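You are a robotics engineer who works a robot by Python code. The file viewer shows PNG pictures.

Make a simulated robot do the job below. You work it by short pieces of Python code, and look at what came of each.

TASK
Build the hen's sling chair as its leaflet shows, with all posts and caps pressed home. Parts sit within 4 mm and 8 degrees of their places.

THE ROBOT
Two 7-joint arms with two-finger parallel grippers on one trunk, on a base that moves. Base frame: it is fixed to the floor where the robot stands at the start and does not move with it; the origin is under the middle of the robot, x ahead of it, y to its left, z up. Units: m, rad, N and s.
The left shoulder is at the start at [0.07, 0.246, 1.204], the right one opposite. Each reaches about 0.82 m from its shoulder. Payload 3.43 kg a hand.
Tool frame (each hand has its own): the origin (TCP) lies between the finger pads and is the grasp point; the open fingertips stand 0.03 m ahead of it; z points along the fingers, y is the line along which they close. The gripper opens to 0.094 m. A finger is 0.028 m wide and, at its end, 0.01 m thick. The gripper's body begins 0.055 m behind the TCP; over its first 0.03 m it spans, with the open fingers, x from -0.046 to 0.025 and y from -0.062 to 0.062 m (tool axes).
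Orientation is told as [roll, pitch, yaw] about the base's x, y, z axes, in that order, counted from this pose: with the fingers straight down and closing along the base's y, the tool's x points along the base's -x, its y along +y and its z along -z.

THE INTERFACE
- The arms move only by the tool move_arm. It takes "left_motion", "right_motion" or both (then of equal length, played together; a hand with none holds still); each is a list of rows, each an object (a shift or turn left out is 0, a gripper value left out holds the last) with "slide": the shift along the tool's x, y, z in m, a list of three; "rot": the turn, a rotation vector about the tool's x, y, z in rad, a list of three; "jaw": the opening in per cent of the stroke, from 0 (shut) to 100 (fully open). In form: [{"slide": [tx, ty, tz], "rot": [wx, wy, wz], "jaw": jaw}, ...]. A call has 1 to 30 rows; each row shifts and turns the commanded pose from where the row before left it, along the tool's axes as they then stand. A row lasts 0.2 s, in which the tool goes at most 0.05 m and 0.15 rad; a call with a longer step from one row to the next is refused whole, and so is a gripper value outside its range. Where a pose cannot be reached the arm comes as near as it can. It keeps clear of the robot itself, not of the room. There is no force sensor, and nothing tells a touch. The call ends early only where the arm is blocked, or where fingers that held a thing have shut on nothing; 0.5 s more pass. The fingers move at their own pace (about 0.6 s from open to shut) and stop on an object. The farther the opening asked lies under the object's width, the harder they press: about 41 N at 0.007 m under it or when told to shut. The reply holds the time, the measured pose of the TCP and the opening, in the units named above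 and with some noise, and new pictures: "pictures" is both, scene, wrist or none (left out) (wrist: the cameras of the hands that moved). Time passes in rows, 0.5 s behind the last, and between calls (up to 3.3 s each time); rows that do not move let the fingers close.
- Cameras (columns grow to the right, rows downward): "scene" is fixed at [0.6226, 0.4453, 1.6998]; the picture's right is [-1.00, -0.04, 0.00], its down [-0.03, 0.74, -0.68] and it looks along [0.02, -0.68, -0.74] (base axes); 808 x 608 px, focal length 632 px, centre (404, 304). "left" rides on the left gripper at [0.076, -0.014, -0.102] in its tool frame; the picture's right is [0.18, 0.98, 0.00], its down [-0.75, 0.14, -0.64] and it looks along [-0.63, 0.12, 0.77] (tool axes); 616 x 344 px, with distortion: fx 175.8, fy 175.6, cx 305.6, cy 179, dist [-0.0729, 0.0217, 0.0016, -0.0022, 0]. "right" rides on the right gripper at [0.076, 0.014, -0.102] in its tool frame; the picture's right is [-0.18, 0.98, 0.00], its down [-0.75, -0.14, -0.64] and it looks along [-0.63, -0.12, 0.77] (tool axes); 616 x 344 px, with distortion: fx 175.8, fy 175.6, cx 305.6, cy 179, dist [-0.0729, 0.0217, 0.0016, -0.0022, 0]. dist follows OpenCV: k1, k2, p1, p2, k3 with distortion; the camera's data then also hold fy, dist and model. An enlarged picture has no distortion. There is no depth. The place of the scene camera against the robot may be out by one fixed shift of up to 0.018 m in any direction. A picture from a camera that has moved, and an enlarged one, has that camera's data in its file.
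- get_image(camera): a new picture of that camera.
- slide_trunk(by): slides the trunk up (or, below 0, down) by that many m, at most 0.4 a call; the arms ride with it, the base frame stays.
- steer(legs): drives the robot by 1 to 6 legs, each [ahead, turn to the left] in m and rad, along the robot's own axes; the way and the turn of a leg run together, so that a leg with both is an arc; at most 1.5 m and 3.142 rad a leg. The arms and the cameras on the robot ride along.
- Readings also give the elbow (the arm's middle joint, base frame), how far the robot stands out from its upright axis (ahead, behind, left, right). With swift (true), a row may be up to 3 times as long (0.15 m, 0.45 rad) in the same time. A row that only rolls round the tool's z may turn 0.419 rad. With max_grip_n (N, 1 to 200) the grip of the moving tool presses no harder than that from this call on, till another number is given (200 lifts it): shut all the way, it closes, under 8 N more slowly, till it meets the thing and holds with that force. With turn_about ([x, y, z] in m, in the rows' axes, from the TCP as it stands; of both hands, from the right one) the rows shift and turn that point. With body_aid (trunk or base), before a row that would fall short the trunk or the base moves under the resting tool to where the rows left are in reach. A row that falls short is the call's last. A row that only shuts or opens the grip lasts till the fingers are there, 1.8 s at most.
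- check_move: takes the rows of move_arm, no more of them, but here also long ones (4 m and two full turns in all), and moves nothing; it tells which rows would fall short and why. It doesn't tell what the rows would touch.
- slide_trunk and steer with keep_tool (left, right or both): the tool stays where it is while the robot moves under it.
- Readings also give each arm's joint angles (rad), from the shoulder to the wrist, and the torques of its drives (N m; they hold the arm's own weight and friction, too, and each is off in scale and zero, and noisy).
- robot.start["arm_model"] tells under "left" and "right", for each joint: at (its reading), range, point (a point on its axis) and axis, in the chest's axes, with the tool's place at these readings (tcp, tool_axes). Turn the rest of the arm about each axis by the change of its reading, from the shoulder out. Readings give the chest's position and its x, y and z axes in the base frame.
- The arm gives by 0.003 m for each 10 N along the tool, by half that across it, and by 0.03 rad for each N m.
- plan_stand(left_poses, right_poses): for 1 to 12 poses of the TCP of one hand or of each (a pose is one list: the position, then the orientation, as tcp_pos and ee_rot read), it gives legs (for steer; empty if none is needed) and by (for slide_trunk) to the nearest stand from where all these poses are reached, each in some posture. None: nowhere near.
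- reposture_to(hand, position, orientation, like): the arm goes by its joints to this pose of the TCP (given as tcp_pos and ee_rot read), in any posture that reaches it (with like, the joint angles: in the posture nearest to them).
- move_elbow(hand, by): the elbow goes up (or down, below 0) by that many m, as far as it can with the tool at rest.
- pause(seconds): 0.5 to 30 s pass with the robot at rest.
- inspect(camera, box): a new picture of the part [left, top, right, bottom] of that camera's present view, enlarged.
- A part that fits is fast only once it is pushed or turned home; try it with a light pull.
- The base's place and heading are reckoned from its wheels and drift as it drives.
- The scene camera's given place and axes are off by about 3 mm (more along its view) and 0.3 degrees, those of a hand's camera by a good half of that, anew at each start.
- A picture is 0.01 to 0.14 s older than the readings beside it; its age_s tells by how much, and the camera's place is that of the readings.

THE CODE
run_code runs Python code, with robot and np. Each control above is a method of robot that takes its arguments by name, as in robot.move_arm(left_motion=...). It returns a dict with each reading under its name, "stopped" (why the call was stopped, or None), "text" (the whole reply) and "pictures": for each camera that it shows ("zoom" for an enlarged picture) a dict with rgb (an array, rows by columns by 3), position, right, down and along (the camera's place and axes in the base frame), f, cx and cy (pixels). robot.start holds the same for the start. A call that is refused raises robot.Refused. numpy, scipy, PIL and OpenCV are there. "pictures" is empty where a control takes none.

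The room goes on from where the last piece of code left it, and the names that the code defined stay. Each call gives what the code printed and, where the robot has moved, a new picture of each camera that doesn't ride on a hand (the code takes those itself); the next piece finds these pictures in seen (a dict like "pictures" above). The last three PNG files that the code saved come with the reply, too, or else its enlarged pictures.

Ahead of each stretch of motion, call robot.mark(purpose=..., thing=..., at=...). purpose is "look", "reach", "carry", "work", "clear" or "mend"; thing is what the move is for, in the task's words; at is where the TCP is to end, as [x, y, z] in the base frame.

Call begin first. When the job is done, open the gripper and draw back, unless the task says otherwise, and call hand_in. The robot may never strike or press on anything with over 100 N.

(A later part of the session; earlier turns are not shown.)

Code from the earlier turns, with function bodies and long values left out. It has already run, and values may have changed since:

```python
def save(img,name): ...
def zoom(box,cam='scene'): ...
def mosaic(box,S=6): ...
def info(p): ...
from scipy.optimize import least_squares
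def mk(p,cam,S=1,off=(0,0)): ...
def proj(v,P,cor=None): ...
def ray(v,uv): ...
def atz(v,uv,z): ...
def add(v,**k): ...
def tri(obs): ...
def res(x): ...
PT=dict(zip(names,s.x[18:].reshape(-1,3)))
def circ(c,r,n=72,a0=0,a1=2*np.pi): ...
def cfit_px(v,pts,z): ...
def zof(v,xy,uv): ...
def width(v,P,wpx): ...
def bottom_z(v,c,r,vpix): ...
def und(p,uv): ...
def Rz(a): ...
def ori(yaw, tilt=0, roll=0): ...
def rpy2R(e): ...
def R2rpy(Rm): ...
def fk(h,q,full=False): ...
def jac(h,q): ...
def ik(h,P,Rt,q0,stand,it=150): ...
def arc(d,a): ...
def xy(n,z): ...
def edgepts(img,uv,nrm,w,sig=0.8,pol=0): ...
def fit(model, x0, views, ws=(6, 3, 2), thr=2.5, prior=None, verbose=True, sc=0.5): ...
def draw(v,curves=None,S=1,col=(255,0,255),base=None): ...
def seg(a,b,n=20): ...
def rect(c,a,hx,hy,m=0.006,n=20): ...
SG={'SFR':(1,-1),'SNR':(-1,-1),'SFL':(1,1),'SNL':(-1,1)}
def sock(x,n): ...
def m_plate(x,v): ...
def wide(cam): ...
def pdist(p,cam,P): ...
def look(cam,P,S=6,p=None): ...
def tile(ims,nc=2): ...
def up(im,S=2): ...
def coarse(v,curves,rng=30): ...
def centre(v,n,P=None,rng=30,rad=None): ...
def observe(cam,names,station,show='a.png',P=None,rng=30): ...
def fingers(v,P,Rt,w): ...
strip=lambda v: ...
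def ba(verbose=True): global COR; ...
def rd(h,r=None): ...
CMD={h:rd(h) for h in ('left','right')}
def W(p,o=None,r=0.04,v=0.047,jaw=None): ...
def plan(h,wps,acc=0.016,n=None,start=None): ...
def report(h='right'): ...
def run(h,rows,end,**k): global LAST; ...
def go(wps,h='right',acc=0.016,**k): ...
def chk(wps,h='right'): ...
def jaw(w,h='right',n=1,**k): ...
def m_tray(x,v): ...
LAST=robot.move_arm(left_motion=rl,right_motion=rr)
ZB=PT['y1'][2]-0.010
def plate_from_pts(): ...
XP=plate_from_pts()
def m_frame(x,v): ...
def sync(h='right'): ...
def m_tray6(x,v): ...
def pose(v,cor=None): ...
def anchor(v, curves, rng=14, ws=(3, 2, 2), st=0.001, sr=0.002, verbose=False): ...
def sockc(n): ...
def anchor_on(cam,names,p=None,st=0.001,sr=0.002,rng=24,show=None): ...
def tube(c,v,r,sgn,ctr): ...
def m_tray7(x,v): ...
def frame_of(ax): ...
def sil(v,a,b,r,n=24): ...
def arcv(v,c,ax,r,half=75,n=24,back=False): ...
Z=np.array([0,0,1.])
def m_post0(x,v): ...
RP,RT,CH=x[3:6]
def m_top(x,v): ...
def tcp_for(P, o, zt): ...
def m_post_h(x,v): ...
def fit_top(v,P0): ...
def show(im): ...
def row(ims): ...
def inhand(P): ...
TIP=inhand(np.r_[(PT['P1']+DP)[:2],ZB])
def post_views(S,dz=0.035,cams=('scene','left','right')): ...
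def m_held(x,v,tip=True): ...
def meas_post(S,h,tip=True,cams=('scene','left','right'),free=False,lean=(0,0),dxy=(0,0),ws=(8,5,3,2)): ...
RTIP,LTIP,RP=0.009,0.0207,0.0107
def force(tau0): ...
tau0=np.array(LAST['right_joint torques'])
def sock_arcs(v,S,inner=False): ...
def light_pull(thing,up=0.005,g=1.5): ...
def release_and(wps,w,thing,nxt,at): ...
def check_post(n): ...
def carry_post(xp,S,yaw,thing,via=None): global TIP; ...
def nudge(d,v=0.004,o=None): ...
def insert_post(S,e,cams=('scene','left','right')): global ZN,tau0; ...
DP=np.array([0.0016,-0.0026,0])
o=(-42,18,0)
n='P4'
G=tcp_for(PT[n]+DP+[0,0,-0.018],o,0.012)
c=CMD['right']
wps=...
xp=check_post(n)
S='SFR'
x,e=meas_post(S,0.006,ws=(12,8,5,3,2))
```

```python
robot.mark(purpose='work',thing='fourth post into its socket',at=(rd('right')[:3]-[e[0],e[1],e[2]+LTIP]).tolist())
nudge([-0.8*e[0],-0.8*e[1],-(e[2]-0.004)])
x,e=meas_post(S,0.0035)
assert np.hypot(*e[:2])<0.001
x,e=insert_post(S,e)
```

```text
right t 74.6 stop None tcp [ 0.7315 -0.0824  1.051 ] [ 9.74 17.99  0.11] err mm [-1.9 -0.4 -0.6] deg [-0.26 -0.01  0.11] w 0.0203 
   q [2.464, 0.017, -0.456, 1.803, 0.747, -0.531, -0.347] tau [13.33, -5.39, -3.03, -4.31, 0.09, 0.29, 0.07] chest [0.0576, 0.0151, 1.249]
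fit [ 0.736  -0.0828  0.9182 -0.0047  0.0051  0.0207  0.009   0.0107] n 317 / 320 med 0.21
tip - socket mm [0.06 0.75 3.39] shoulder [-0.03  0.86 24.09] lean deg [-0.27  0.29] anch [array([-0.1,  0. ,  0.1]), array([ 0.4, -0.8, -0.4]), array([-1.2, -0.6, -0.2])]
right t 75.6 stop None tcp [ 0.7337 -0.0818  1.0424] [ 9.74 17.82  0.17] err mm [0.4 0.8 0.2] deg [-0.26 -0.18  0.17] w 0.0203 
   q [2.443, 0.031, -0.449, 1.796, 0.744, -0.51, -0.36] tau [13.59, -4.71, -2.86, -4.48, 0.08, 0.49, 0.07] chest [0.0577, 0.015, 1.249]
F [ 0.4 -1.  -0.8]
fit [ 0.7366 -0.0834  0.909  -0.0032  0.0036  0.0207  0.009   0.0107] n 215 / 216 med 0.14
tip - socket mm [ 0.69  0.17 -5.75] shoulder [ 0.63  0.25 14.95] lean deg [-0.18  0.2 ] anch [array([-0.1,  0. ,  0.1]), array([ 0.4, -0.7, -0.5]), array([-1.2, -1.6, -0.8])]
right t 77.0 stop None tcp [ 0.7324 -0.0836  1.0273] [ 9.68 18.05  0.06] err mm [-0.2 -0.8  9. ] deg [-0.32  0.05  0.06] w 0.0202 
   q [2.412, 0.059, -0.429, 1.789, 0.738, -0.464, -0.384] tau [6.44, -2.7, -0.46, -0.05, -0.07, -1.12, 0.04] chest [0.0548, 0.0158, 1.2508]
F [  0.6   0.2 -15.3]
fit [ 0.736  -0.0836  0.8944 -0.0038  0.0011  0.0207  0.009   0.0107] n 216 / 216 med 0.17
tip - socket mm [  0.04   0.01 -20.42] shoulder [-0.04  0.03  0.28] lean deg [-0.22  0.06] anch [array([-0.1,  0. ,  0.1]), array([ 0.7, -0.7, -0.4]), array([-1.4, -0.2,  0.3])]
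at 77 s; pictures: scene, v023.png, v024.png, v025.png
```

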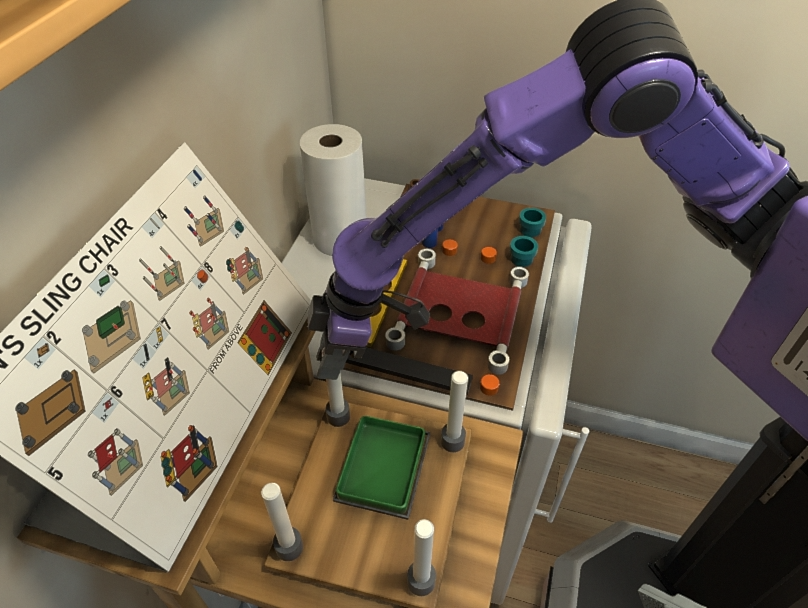

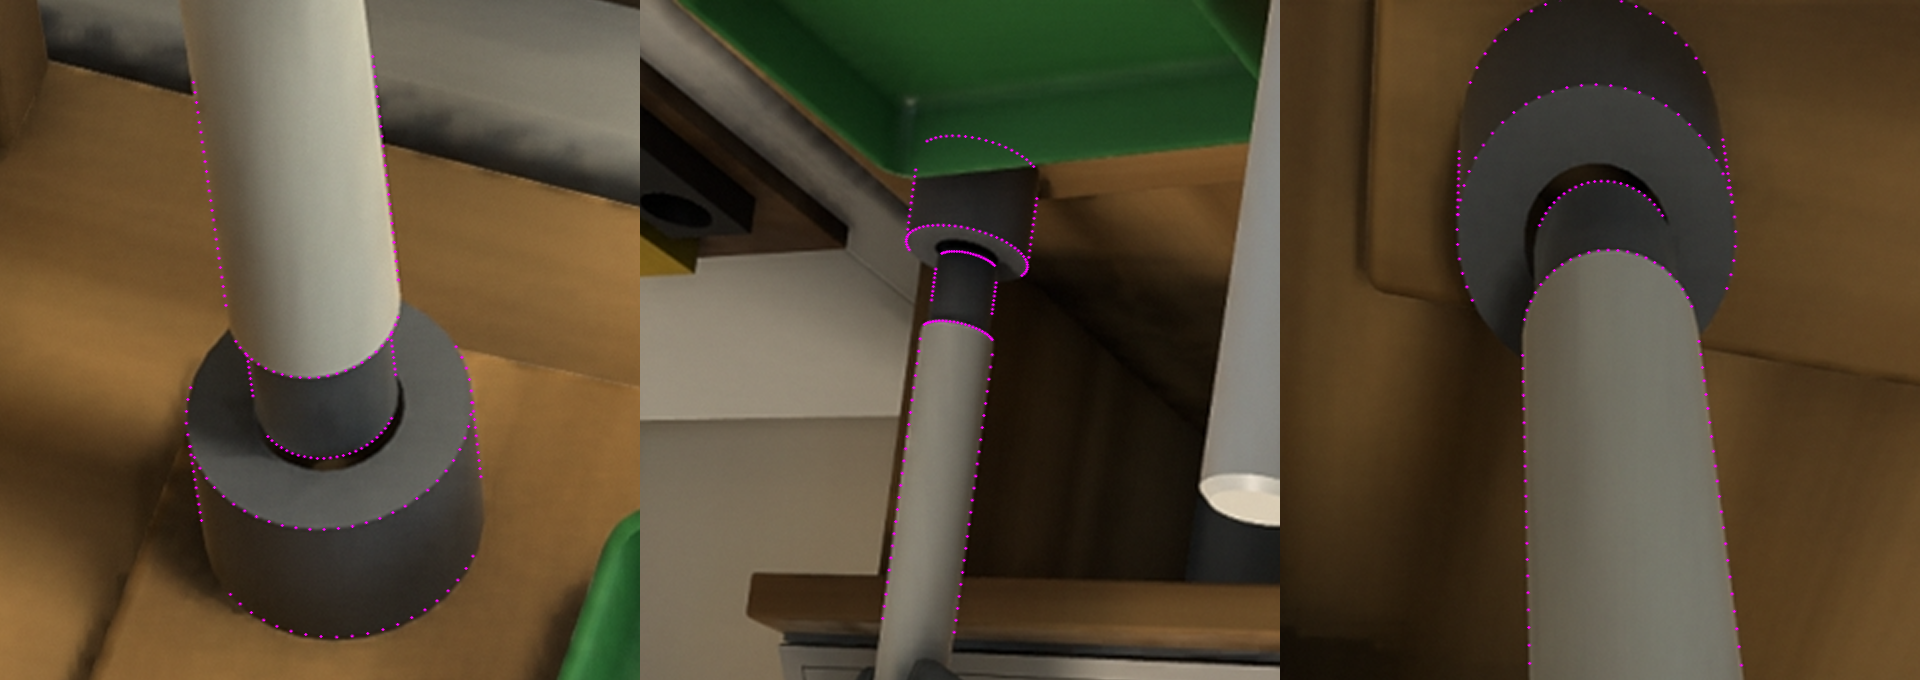

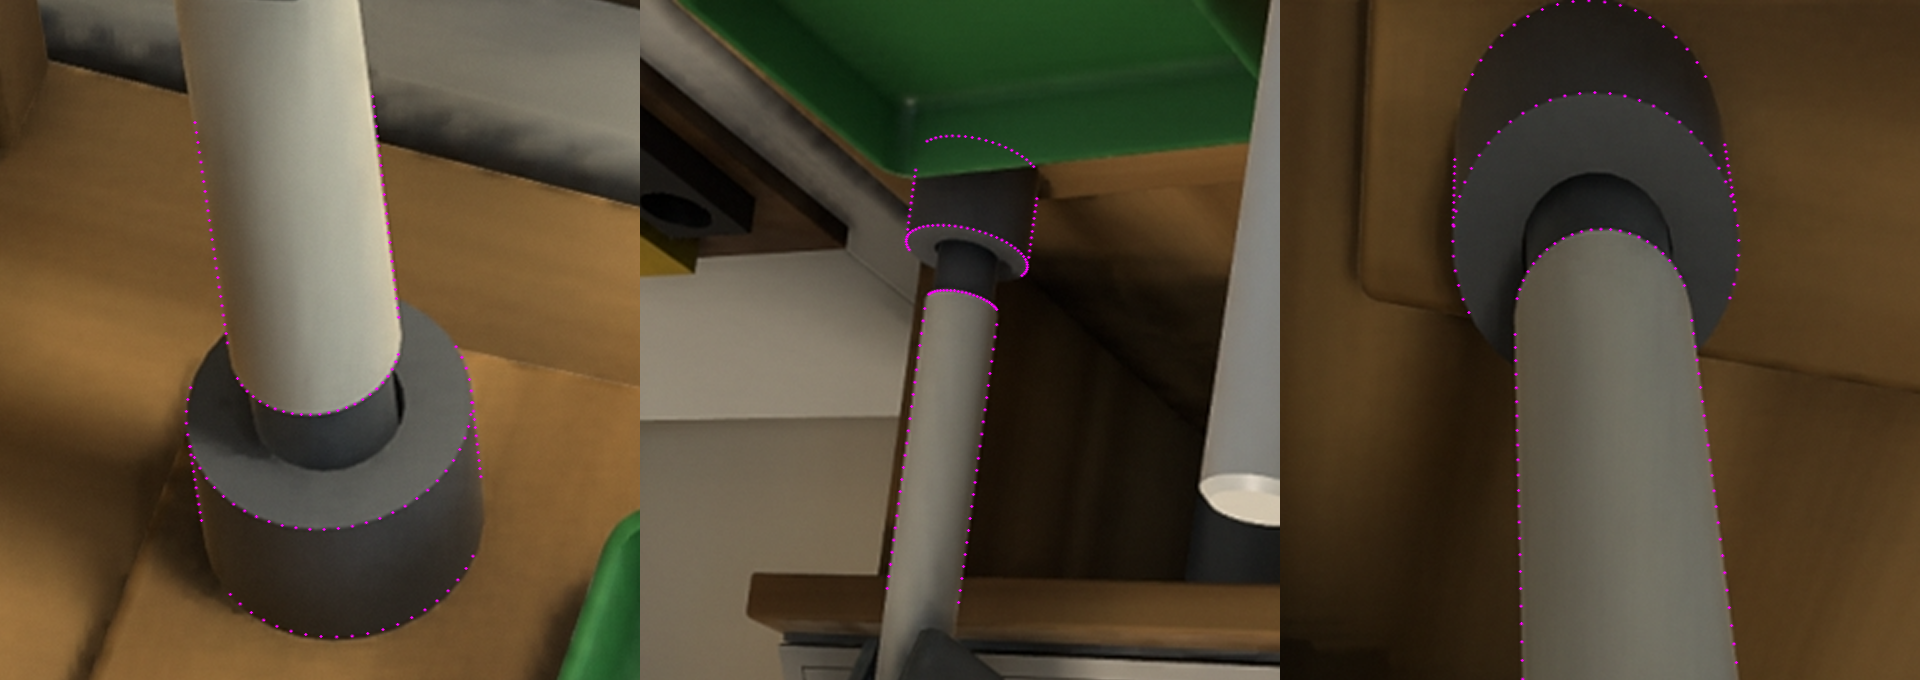

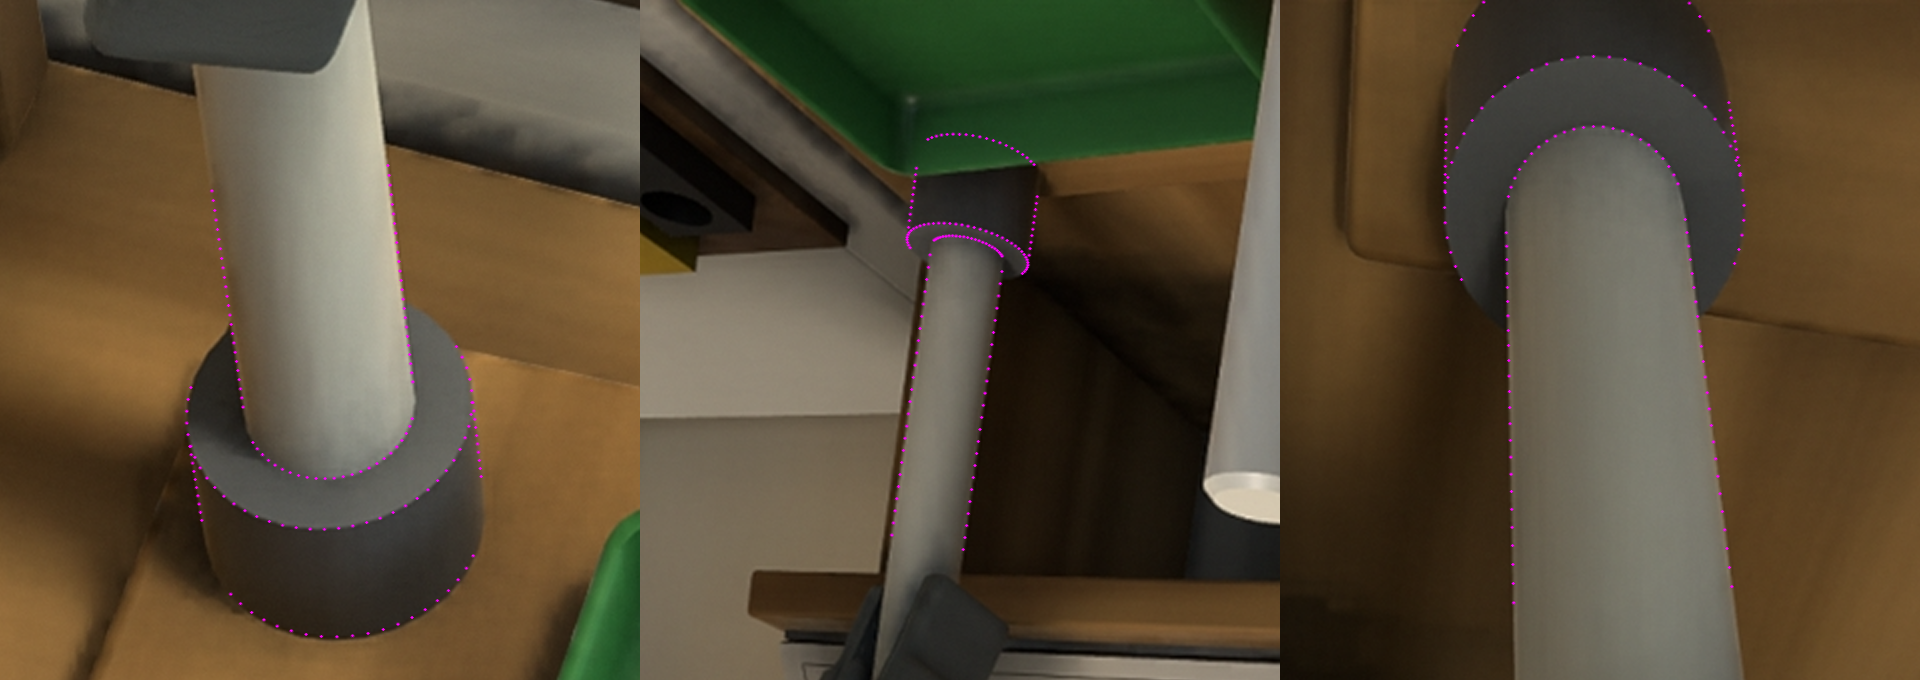

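```python
light_pull('fourth post'); print('F',force(tau0))
x,e=meas_post(S,-LTIP,tip=False)
assert abs(e[2]+LTIP)<0.0006
DB=np.array([0.0008,-0.0012,0]); RS,RSI=0.0153,0.0113; HS=PT['B1'][2]-ZB
def m_sleeve0(x,v):
    t=np.array(x[:3]); return sil(v,t-0.03*Z,t-0.085*Z,RS,16)+[circ(t,RSI,36),arcv(v,t,Z,RS,60),arcv(v,t,Z,RS,60,back=True),arcv(v,t-HS*Z,Z,RS,60)]
def check_sleeve(n):
    vr=look('right',PT[n]-[0,0,0.02],3); P0=PT[n]+DB
    d=coarse(vr,m_sleeve0(P0,vr),16); P1=atz(vr,proj(vr,P0)+d,P0[2])
    x=fit(m_sleeve0,P1,[vr],ws=(4,3,2),thr=1,prior=lambda x:np.array([(x[2]-P0[2])/0.002]))
    print('sleeve - expected mm',np.round((x-P0)*1000,1),'in tool',np.round(inhand(x-[0,0,0.01])*1000,1))
    vs=look('scene',PT[n]+[0,0,0.0],4.5); show(row([vs['rgb'],draw(vr,S=1.7)])); return x
o=(-62,0,0); n='B1'; G=tcp_for(PT[n]+DB+[0,0,-0.010],o,0.020); c=CMD['right']
wps=[W([c[0]-0.005,c[1]-0.002,1.085],r=0.02),W(G+[0,0,0.06],o,r=0.03),W(G,v=0.02)]
assert 'every row' in chk(wps)
release_and(wps,0.05,'fourth post','first blue sleeve',G)
xs=check_sleeve(n)
```

```text
right t 77.7 stop None tcp [ 0.7325 -0.0836  1.0273] [ 9.68 18.05  0.06] err mm [-0.1 -0.8  0. ] deg [-0.32  0.05  0.06] w 0.0202 
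   q [2.423, 0.056, -0.431, 1.799, 0.737, -0.461, -0.384] tau [14.4, -4.47, -2.34, -3.62, -0.04, 0.06, 0.0] chest [0.0585, 0.0151, 1.2499]
right t 78.9 stop None tcp [ 0.7337 -0.083   1.031 ] [10.03 17.76 -0.06] err mm [ 1.1 -0.2 -1.3] deg [ 0.03 -0.24 -0.06] w 0.0215 
   q [2.424, 0.045, -0.435, 1.792, 0.733, -0.48, -0.37] tau [16.42, -5.6, -3.74, -5.61, 0.17, 0.86, 0.1] chest [0.059, 0.0151, 1.2502]
F [-1.9 -1.6  5.9]
fit [ 0.736  -0.0836  0.8944 -0.0095  0.0002  0.0207  0.009   0.0107] n 216 / 216 med 0.17
tip - socket mm [  0.18   0.02 -20.34] shoulder [-0.02  0.02  0.36] lean deg [-0.54  0.01] anch [array([0.3, 0. , 0.2]), array([-0.1, -0.8, -0.4]), array([-2. , -1.7, -0.4])]
16 rows: every row is in reach
right t 79.6 stop None tcp [ 0.7322 -0.0827  1.0327] [10.14 17.99 -0.11] err mm [-0.4  0.1  0.4] deg [ 0.14 -0.01 -0.11] w 0.0506 
   q [2.429, 0.045, -0.435, 1.799, 0.733, -0.478, -0.372] tau [13.67, -5.21, -2.82, -4.11, 0.09, 0.24, 0.07] chest [0.0584, 0.0151, 1.2502]
right t 83.3 stop None tcp [ 0.6014 -0.5088  0.9556] [-61.88  -0.     0.  ] err mm [-0.3 -0.5  0.6] deg [ 0.12 -0.    0.  ] w 0.0506 
   q [2.339, 0.813, -1.101, 1.435, 0.864, -0.922, 0.178] tau [5.19, -14.91, -3.74, -3.92, -0.09, 0.15, 0.03] chest [0.0581, 0.0149, 1.2503]
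fit [ 0.602  -0.5071  0.9467] n 140 / 140 med 0.11
sleeve - expected mm [0.3 1.2 1.7] in tool [ 1.2  1.3 18.9]
at 83 s; pictures: scene, v026.png, v027.png
```

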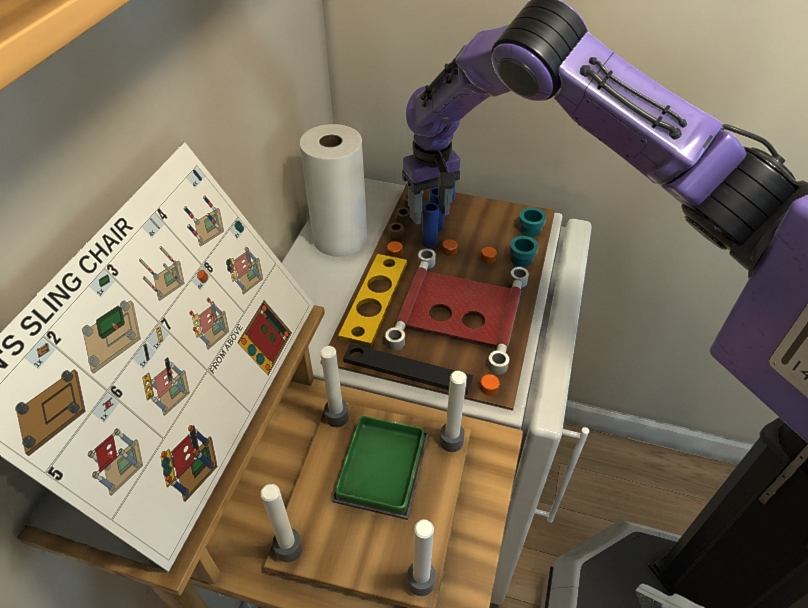

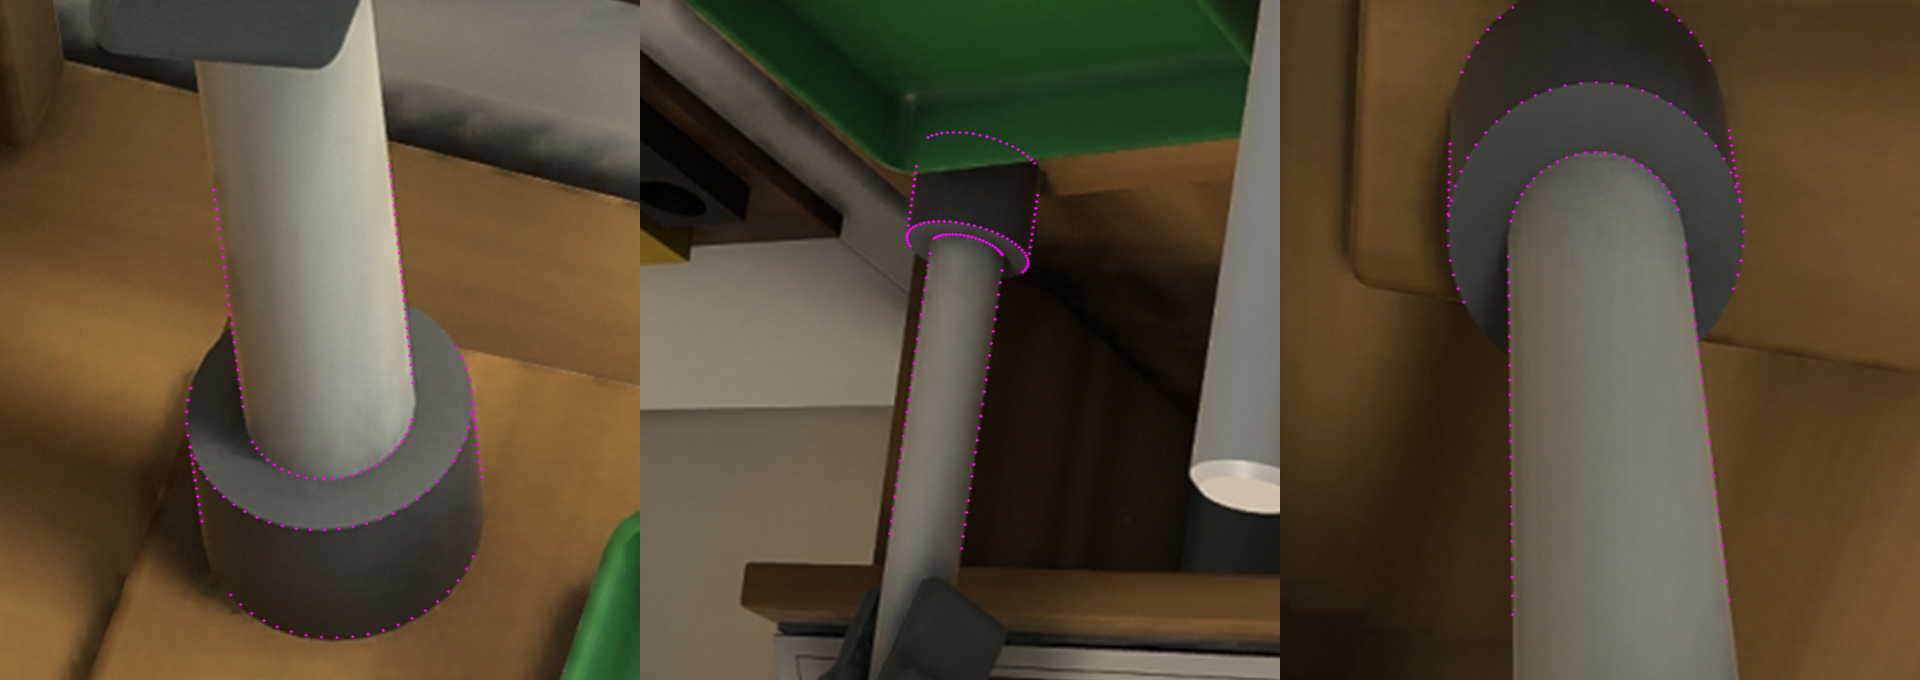

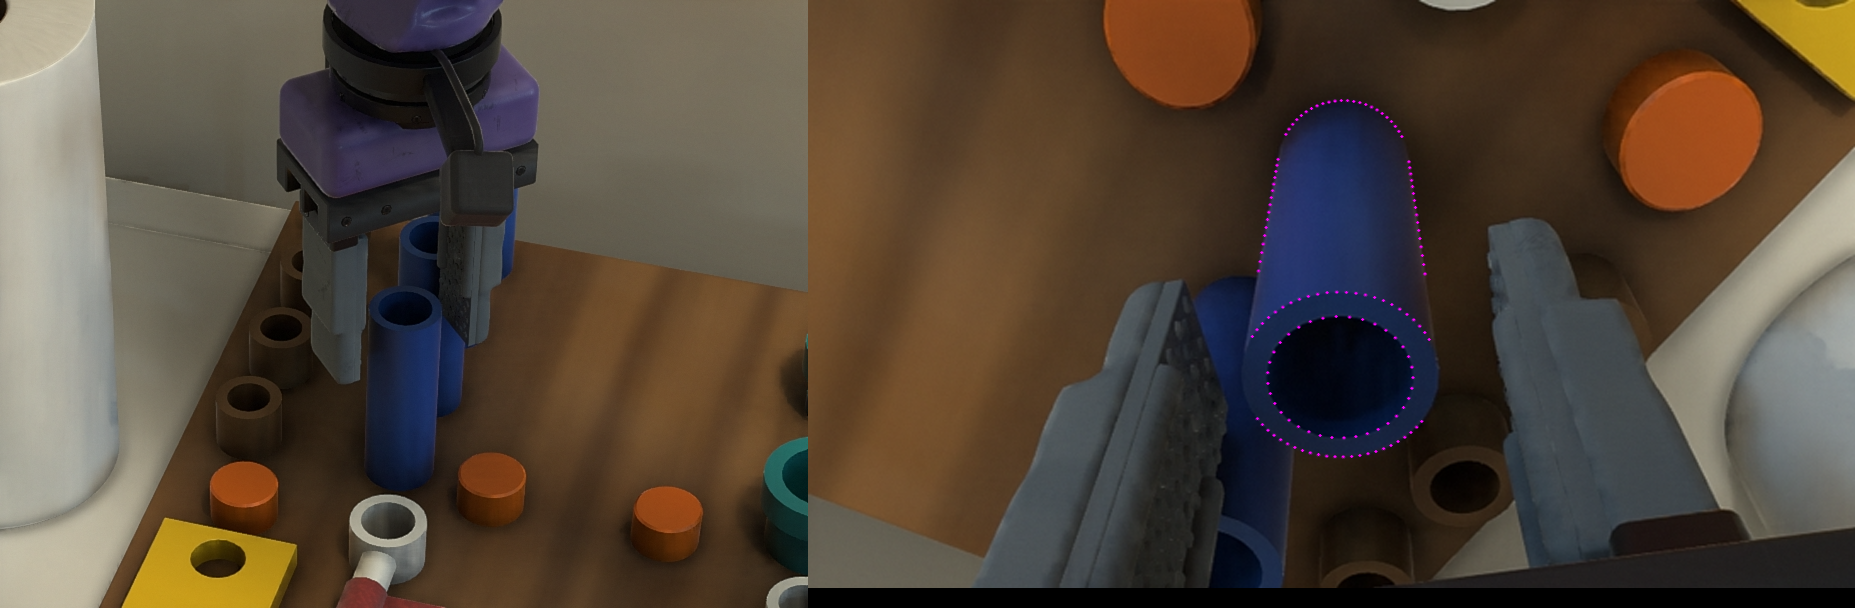

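```python
TOP={}; ims=[]
for S in SG:
    vl=look('left',PT[S]+[0,0,0.065],3.6 if S=='SNL' else 4.6); anchor(vl,sock_arcs(vl,S)+sil(vl,PT[S]+0.003*Z,PT[S]+0.03*Z,RP,10),rng=12)
    vs=look('scene',PT[S]+[0,0,0.1],6)
    x=fit(m_top,PT[S]+[0,0,0.1405],[vs,vl],ws=(8,5,3,2),thr=1); TOP[S]=x; print(S,np.round((x-PT[S])*1000,1))
    ims+=[draw(vs)[100:454,200:600],draw(vl)]
show(np.vstack([row(ims[:4]),row(ims[4:])]))
```

```text
fit [ 0.7386 -0.0856  1.0322] n 132 / 160 med 0.35
SFR [  2.6  -1.9 138.1]
fit [ 0.5609 -0.0506  1.032 ] n 138 / 160 med 0.17
SNR [  1.4  -2.6 138. ]
fit [0.7781 0.1221 1.0331] n 121 / 160 med 0.14
SFL [  0.4  -0.2 139.1]
fit [0.6019 0.1575 1.0327] n 126 / 160 med 0.21
SNL [  0.7  -0.5 138.7]
at 83 s; pictures: v028.png
```

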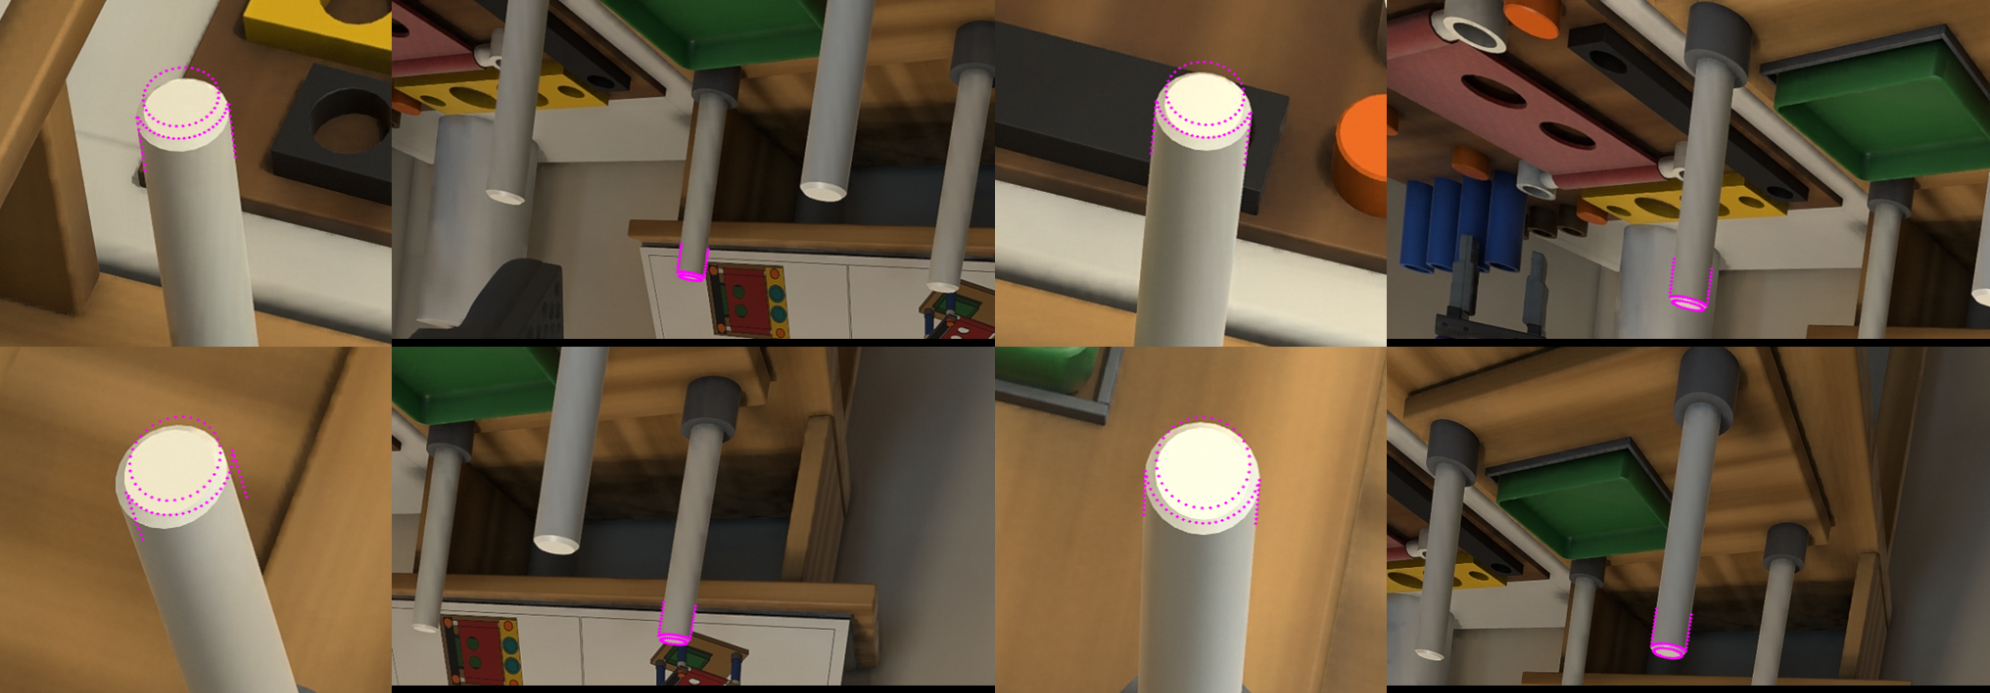

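```python
HP=0.1385
def update_plate(tops=True,socks=list(SG),showit=True):
    global XP
    vv=[]
    for S in socks:
        v=look('scene',PT[S]+[0,0,0.05],6); v['S']=S; vv.append(v)
    def model(x,v):
        c=sock(x,v['S']); return [arcv(v,c,Z,0.018,100,40),arcv(v,c-0.025*Z,Z,0.018,60,20)]
    Q=[]
    for v in vv:
        d=coarse(v,model(XP,v),18); Q.append(atz(v,proj(v,PT[v['S']])+d,XP[2]))
    s=least_squares(lambda x:np.concatenate([sock(np.r_[x[:2],XP[2],x[2]],S)-q for S,q in zip(socks,Q)]),np.r_[XP[:2],XP[3]],loss='soft_l1',f_scale=0.0003)
    z0=XP[2]
    x=fit(model,np.r_[s.x[:2],z0,s.x[2]],vv,ws=(4,3,2),thr=1.5,prior=lambda x:np.array([(x[2]-z0)/0.00002]))
    print('plate moved mm',np.round((x-XP)[:3]*1000,2),'deg',round(np.degrees(x[3]-XP[3]),3))
    XP=x
    for S in SG: PT[S]=sock(XP,S); TOP[S]=PT[S]+HP*Z
    if showit: show(row([draw(v)[:,200:600] for v in vv]))
update_plate()
ims=[]
for S in SG:
    vl=look('left',PT[S]+[0,0,0.065],3.6 if S=='SNL' else 4.6); anchor(vl,sock_arcs(vl,S)+sil(vl,PT[S]+0.003*Z,PT[S]+0.03*Z,RP,10),rng=12)
    vs=look('scene',PT[S]+[0,0,0.1],6)
    x=fit(m_top,PT[S]+[0,0,0.138],[vs,vl],ws=(5,3,2),thr=1); print(S,np.round((x-PT[S])*1000,1))
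    ims+=[draw(vs)[100:454,200:600],draw(vl)]
show(np.vstack([row(ims[:4]),row(ims[4:])]))
```

```text
fit [ 0.6699  0.0392  0.894  -0.1953] n 239 / 240 med 0.46
plate moved mm [1.31 2.09 0.  ] deg 0.268
fit [ 0.7379 -0.0815  1.0327] n 157 / 160 med 0.1
SFR [  0.1  -0.3 138.6]
fit [ 0.5612 -0.0467  1.0325] n 160 / 160 med 0.12
SNR [ -0.   -0.4 138.5]
fit [0.7787 0.1248 1.0329] n 159 / 160 med 0.11
SFL [  0.1   0.  138.9]
fit [0.602  0.1597 1.0328] n 160 / 160 med 0.12
SNL [  0.   -0.  138.8]
at 83 s; pictures: v029.png, v030.png
```

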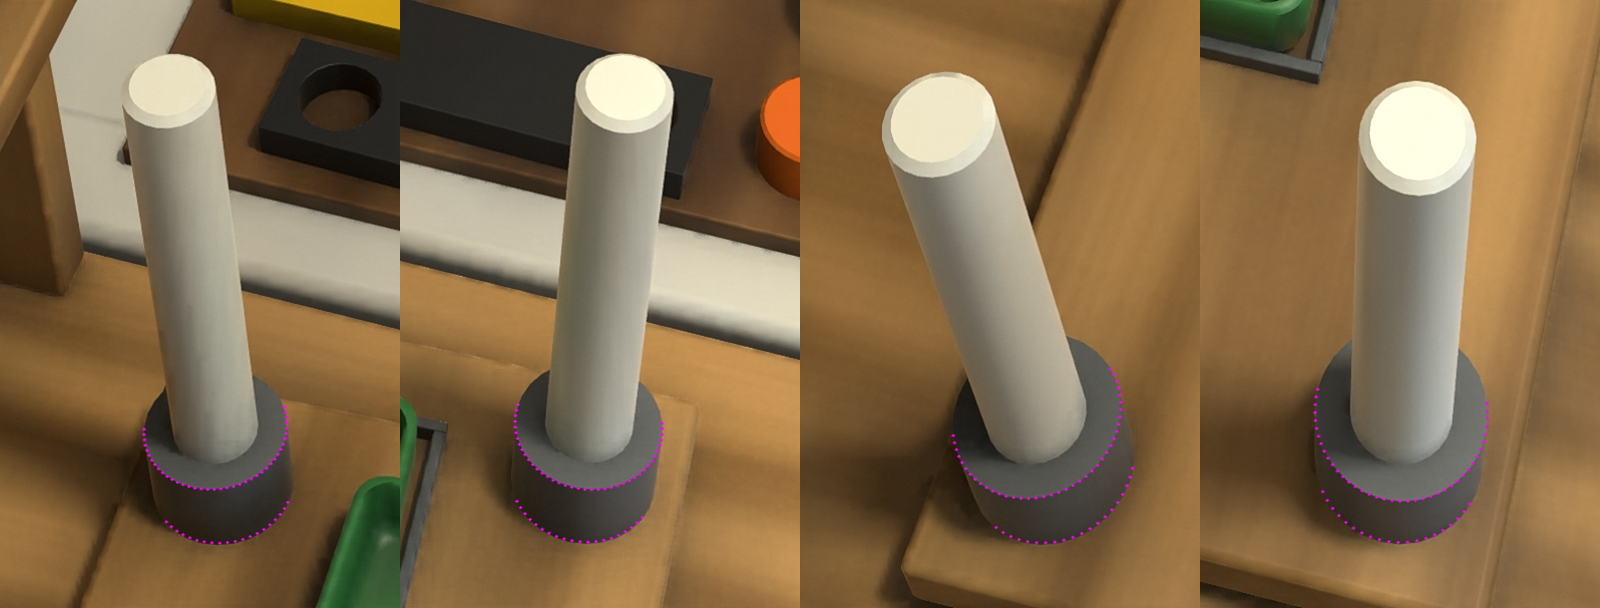

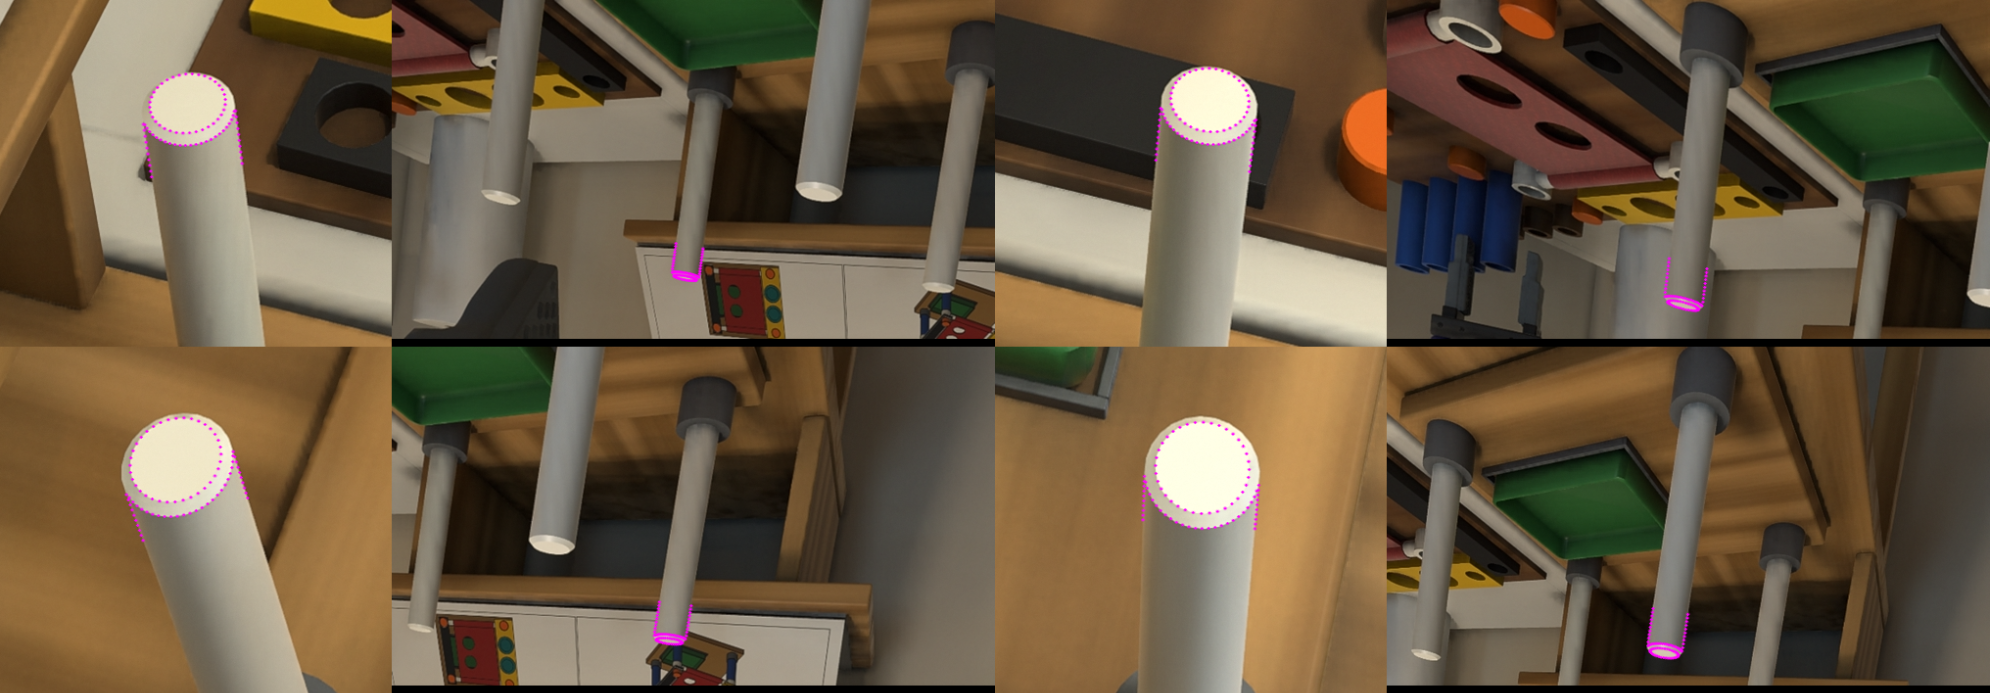

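```python
HP=0.1388
for S in SG: TOP[S]=PT[S]+HP*Z
def carry_sleeve(xs,S,yaw,thing,via):
    global TIP
    TIP=inhand(xs-HS*Z); TIP[1]=-0.0003
    c=CMD['right']; o2=(yaw,c[4],0)
    Hh=TOP[S]+[0,0,0.007]-ori(*o2)@TIP
    wps=[W(c[:3]+[0,0,0.05],r=0.035),W(np.r_[via[:2],Hh[2]+0.018],(via[2],c[4],0),r=0.1),W(Hh+[0,0,0.018],o2,r=0.014),W(Hh,v=0.01)]
    assert 'every row' in chk(wps)
    jaw(0); assert 0.027<LAST['right_grip_width']<0.032
    robot.mark(purpose='carry',thing=thing,at=(Hh-[0,0,HP+0.007]).tolist())
    go(wps)
def top_curves(v,S):
    t=TOP[S]
    if v['cam']=='right': return sil(v,t-0.03*Z,t-0.135*Z,RP,24)+sock_arcs(v,S)[:2]+[arcv(v,PT[S],Z,RP,70)]
    return sil(v,t-0.006*Z,t-0.06*Z,RP,24)+[arcv(v,t-CH*Z,Z,RP,70)]+([arcv(v,t,Z,RT,70)] if v['cam']=='left' else [])
def left_d(S):
    vl=look('left',PT[S]+[0,0,0.065],3.6 if S=='SNL' else 4.6); t=TOP[S]
    return anchor(vl,sock_arcs(vl,S)+sil(vl,PT[S]+0.003*Z,t-0.005*Z,RP,30)+[arcv(vl,t-CH*Z,Z,RP,70)],rng=10)
def crop(v,P,S=2,w=640,h=680):
    im=draw(v,v['ov']+v.get('anch',[]),S); u=proj(v,P)*S; x0=int(np.clip(u[0]-w/2,0,max(0,im.shape[1]-w))); y0=int(np.clip(u[1]-h/2,0,max(0,im.shape[0]-h))); return im[y0:y0+h,x0:x0+w]
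def meas_sleeve(S,h,cams=('scene','left','right'),ws=(10,6,3,2)):
    vv=[]
    for cam in cams:
        v=look(cam,TOP[S]+[0,0,0.005],6 if cam!='right' else 3.5)
        if cam=='left': v['d']=left_d(S); v['anch']=[proj(v,c) for c in top_curves(v,S)]
        elif cam=='right': anchor(v,top_curves(v,S),rng=10)
        else: v['anch']=[proj(v,c) for c in top_curves(v,S)]
        vv.append(v)
    def model(x,v):
        ax=np.array([x[3],x[4],1.]); b=np.array(x[:3]); return sil(v,b+0.003*ax,b+(0.035 if v['cam']=='scene' else 0.055)*ax,RS,24)+[arcv(v,b,ax,RS,70)]
    x=fit(model,np.r_[TOP[S]+h*Z,0,0],vv,ws=ws,thr=1.5); e=x[:3]-TOP[S]
    print('sleeve bottom - post top mm',np.round(e*1000,2),'lean',np.round(np.degrees(x[3:]),2))
    show(row([crop(v,TOP[S]) for v in vv])); return x,e
S='SNR'
carry_sleeve(xs,S,0,'first blue sleeve',(0.59,-0.2,-20))
x,e=meas_sleeve(S,0.007)
```

```text
16 rows: every row is in reach
right t 84.2 stop None tcp [ 0.6015 -0.5088  0.9557] [-61.88  -0.     0.  ] err mm [-0.2 -0.5  0.7] deg [ 0.12 -0.    0.  ] w 0.0297 
   q [2.339, 0.813, -1.101, 1.433, 0.862, -0.923, 0.18] tau [6.02, -14.64, -3.64, -3.7, 0.06, 0.04, 0.02] chest [0.057, 0.0156, 1.2504]
right t 87.9 stop None tcp [ 0.5615 -0.0445  1.1371] [-0.17  0.17  0.06] err mm [-1.   1.5  0. ] deg [-0.17  0.17  0.06] w 0.0297 
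   q [2.925, -0.258, -0.316, 2.169, 0.679, -1.028, 0.286] tau [8.59, 0.31, -2.93, -4.57, -0.02, 0.16, 0.03] chest [0.0571, 0.0157, 1.2506]
fit [ 0.5618 -0.044   1.0366  0.0006  0.0002] n 207 / 216 med 0.21
sleeve bottom - post top mm [0.52 2.3  3.72] lean [0.03 0.01]
at 88 s; pictures: scene, v031.png
```

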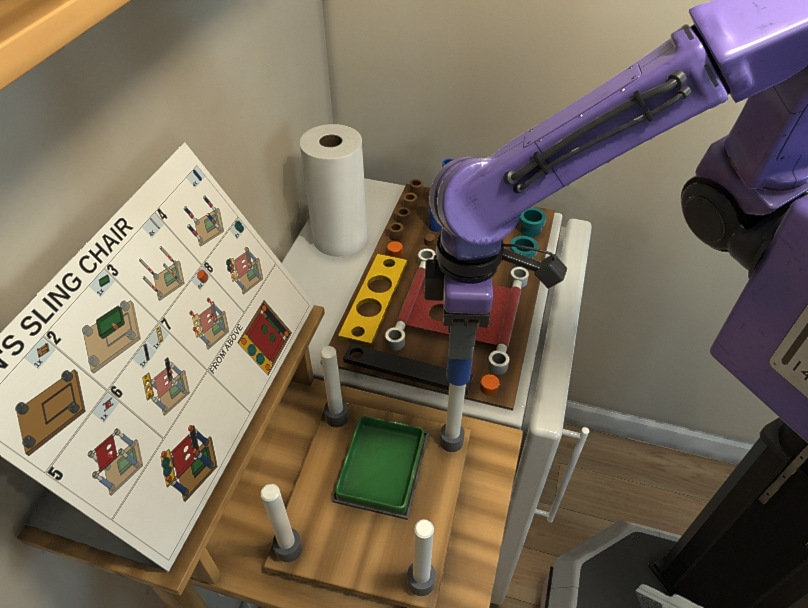

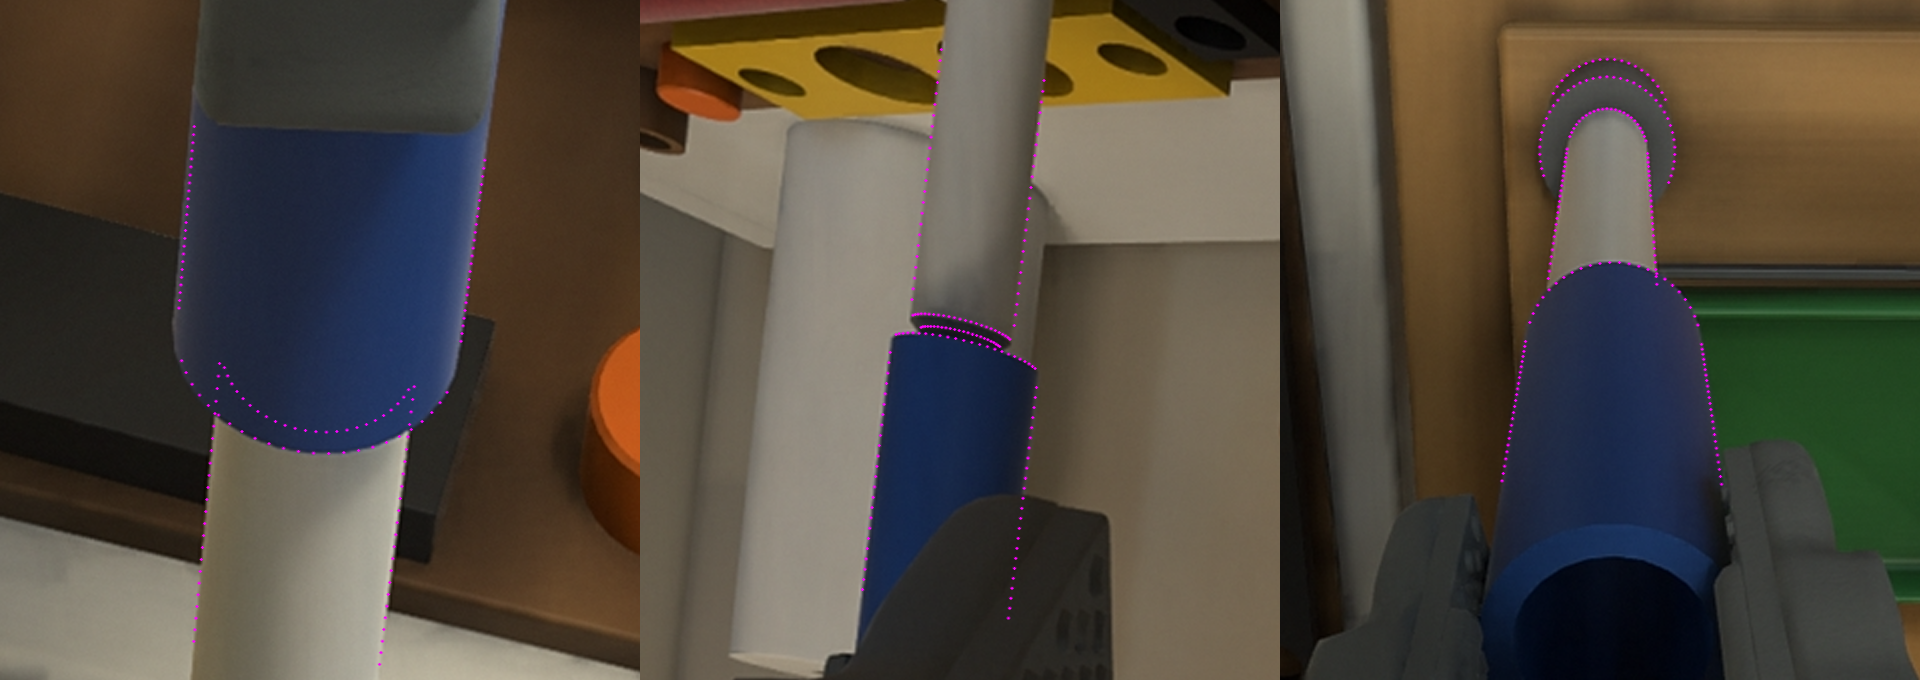

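```python
def put_sleeve(S,e,thing,k=0.85):
    global tau0
    robot.mark(purpose='work',thing=thing+' down its post',at=(rd('right')[:3]-[e[0],e[1],e[2]+HP]).tolist())
    tau0=np.array(LAST['right_joint torques']); c=CMD['right'][:3].copy()
    go([W(c+[-k*e[0],-k*e[1],-max(0,e[2]-0.003)],r=0.001,v=0.003),W(c+[-k*e[0],-k*e[1],-e[2]-0.008],v=0.004)])
    print('F',force(tau0))
    x,e1=meas_sleeve(S,-0.008,ws=(8,5,3,2))
    assert e1[2]<-0.005
    c=CMD['right'][:3].copy()
    go([W(c+[-0.7*e1[0],-0.7*e1[1],-0.02],r=0.01,v=0.015),W(c+[-0.7*e1[0],-0.7*e1[1],-(HP+e1[2])+0.0007],v=0.02)],acc=0.008)
    print('F',force(tau0))
    vs=look('scene',PT[S]+[0,0,0.06],5); vl=look('left',PT[S]+[0,0,0.07],3.5); show(row([vs['rgb'],up(vl['rgb'],1.7)]))
put_sleeve(S,e,'first blue sleeve')
```

```text
right t 89.1 stop None tcp [ 0.5621 -0.0469  1.125 ] [-0.17  0.06  0.06] err mm [ 0.1  1.1 -0.3] deg [-0.17  0.06  0.06] w 0.0297 
   q [2.902, -0.248, -0.314, 2.183, 0.674, -0.983, 0.262] tau [8.83, 0.11, -2.82, -4.27, -0.05, 0.17, 0.01] chest [0.0571, 0.0158, 1.2505]
F [-2.  -0.1  0.5]
fit [ 0.5609 -0.0461  1.0242 -0.0011  0.0024] n 203 / 216 med 0.24
sleeve bottom - post top mm [-0.36  0.22 -8.66] lean [-0.06  0.14]
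right t 91.5 stop None tcp [ 0.5602 -0.0477  0.9958] [-0.17  0.17  0.06] err mm [-2.1  0.4 -0.1] deg [-0.17  0.17  0.06] w 0.0297 
   q [2.56, -0.098, -0.25, 2.19, 0.648, -0.52, 0.047] tau [10.85, -1.14, -2.71, -2.91, -0.13, -0.12, 0.05] chest [0.0571, 0.0158, 1.2505]
F [-9.8  0.3 11. ]
at 92 s; pictures: scene, v032.png, v033.png
```

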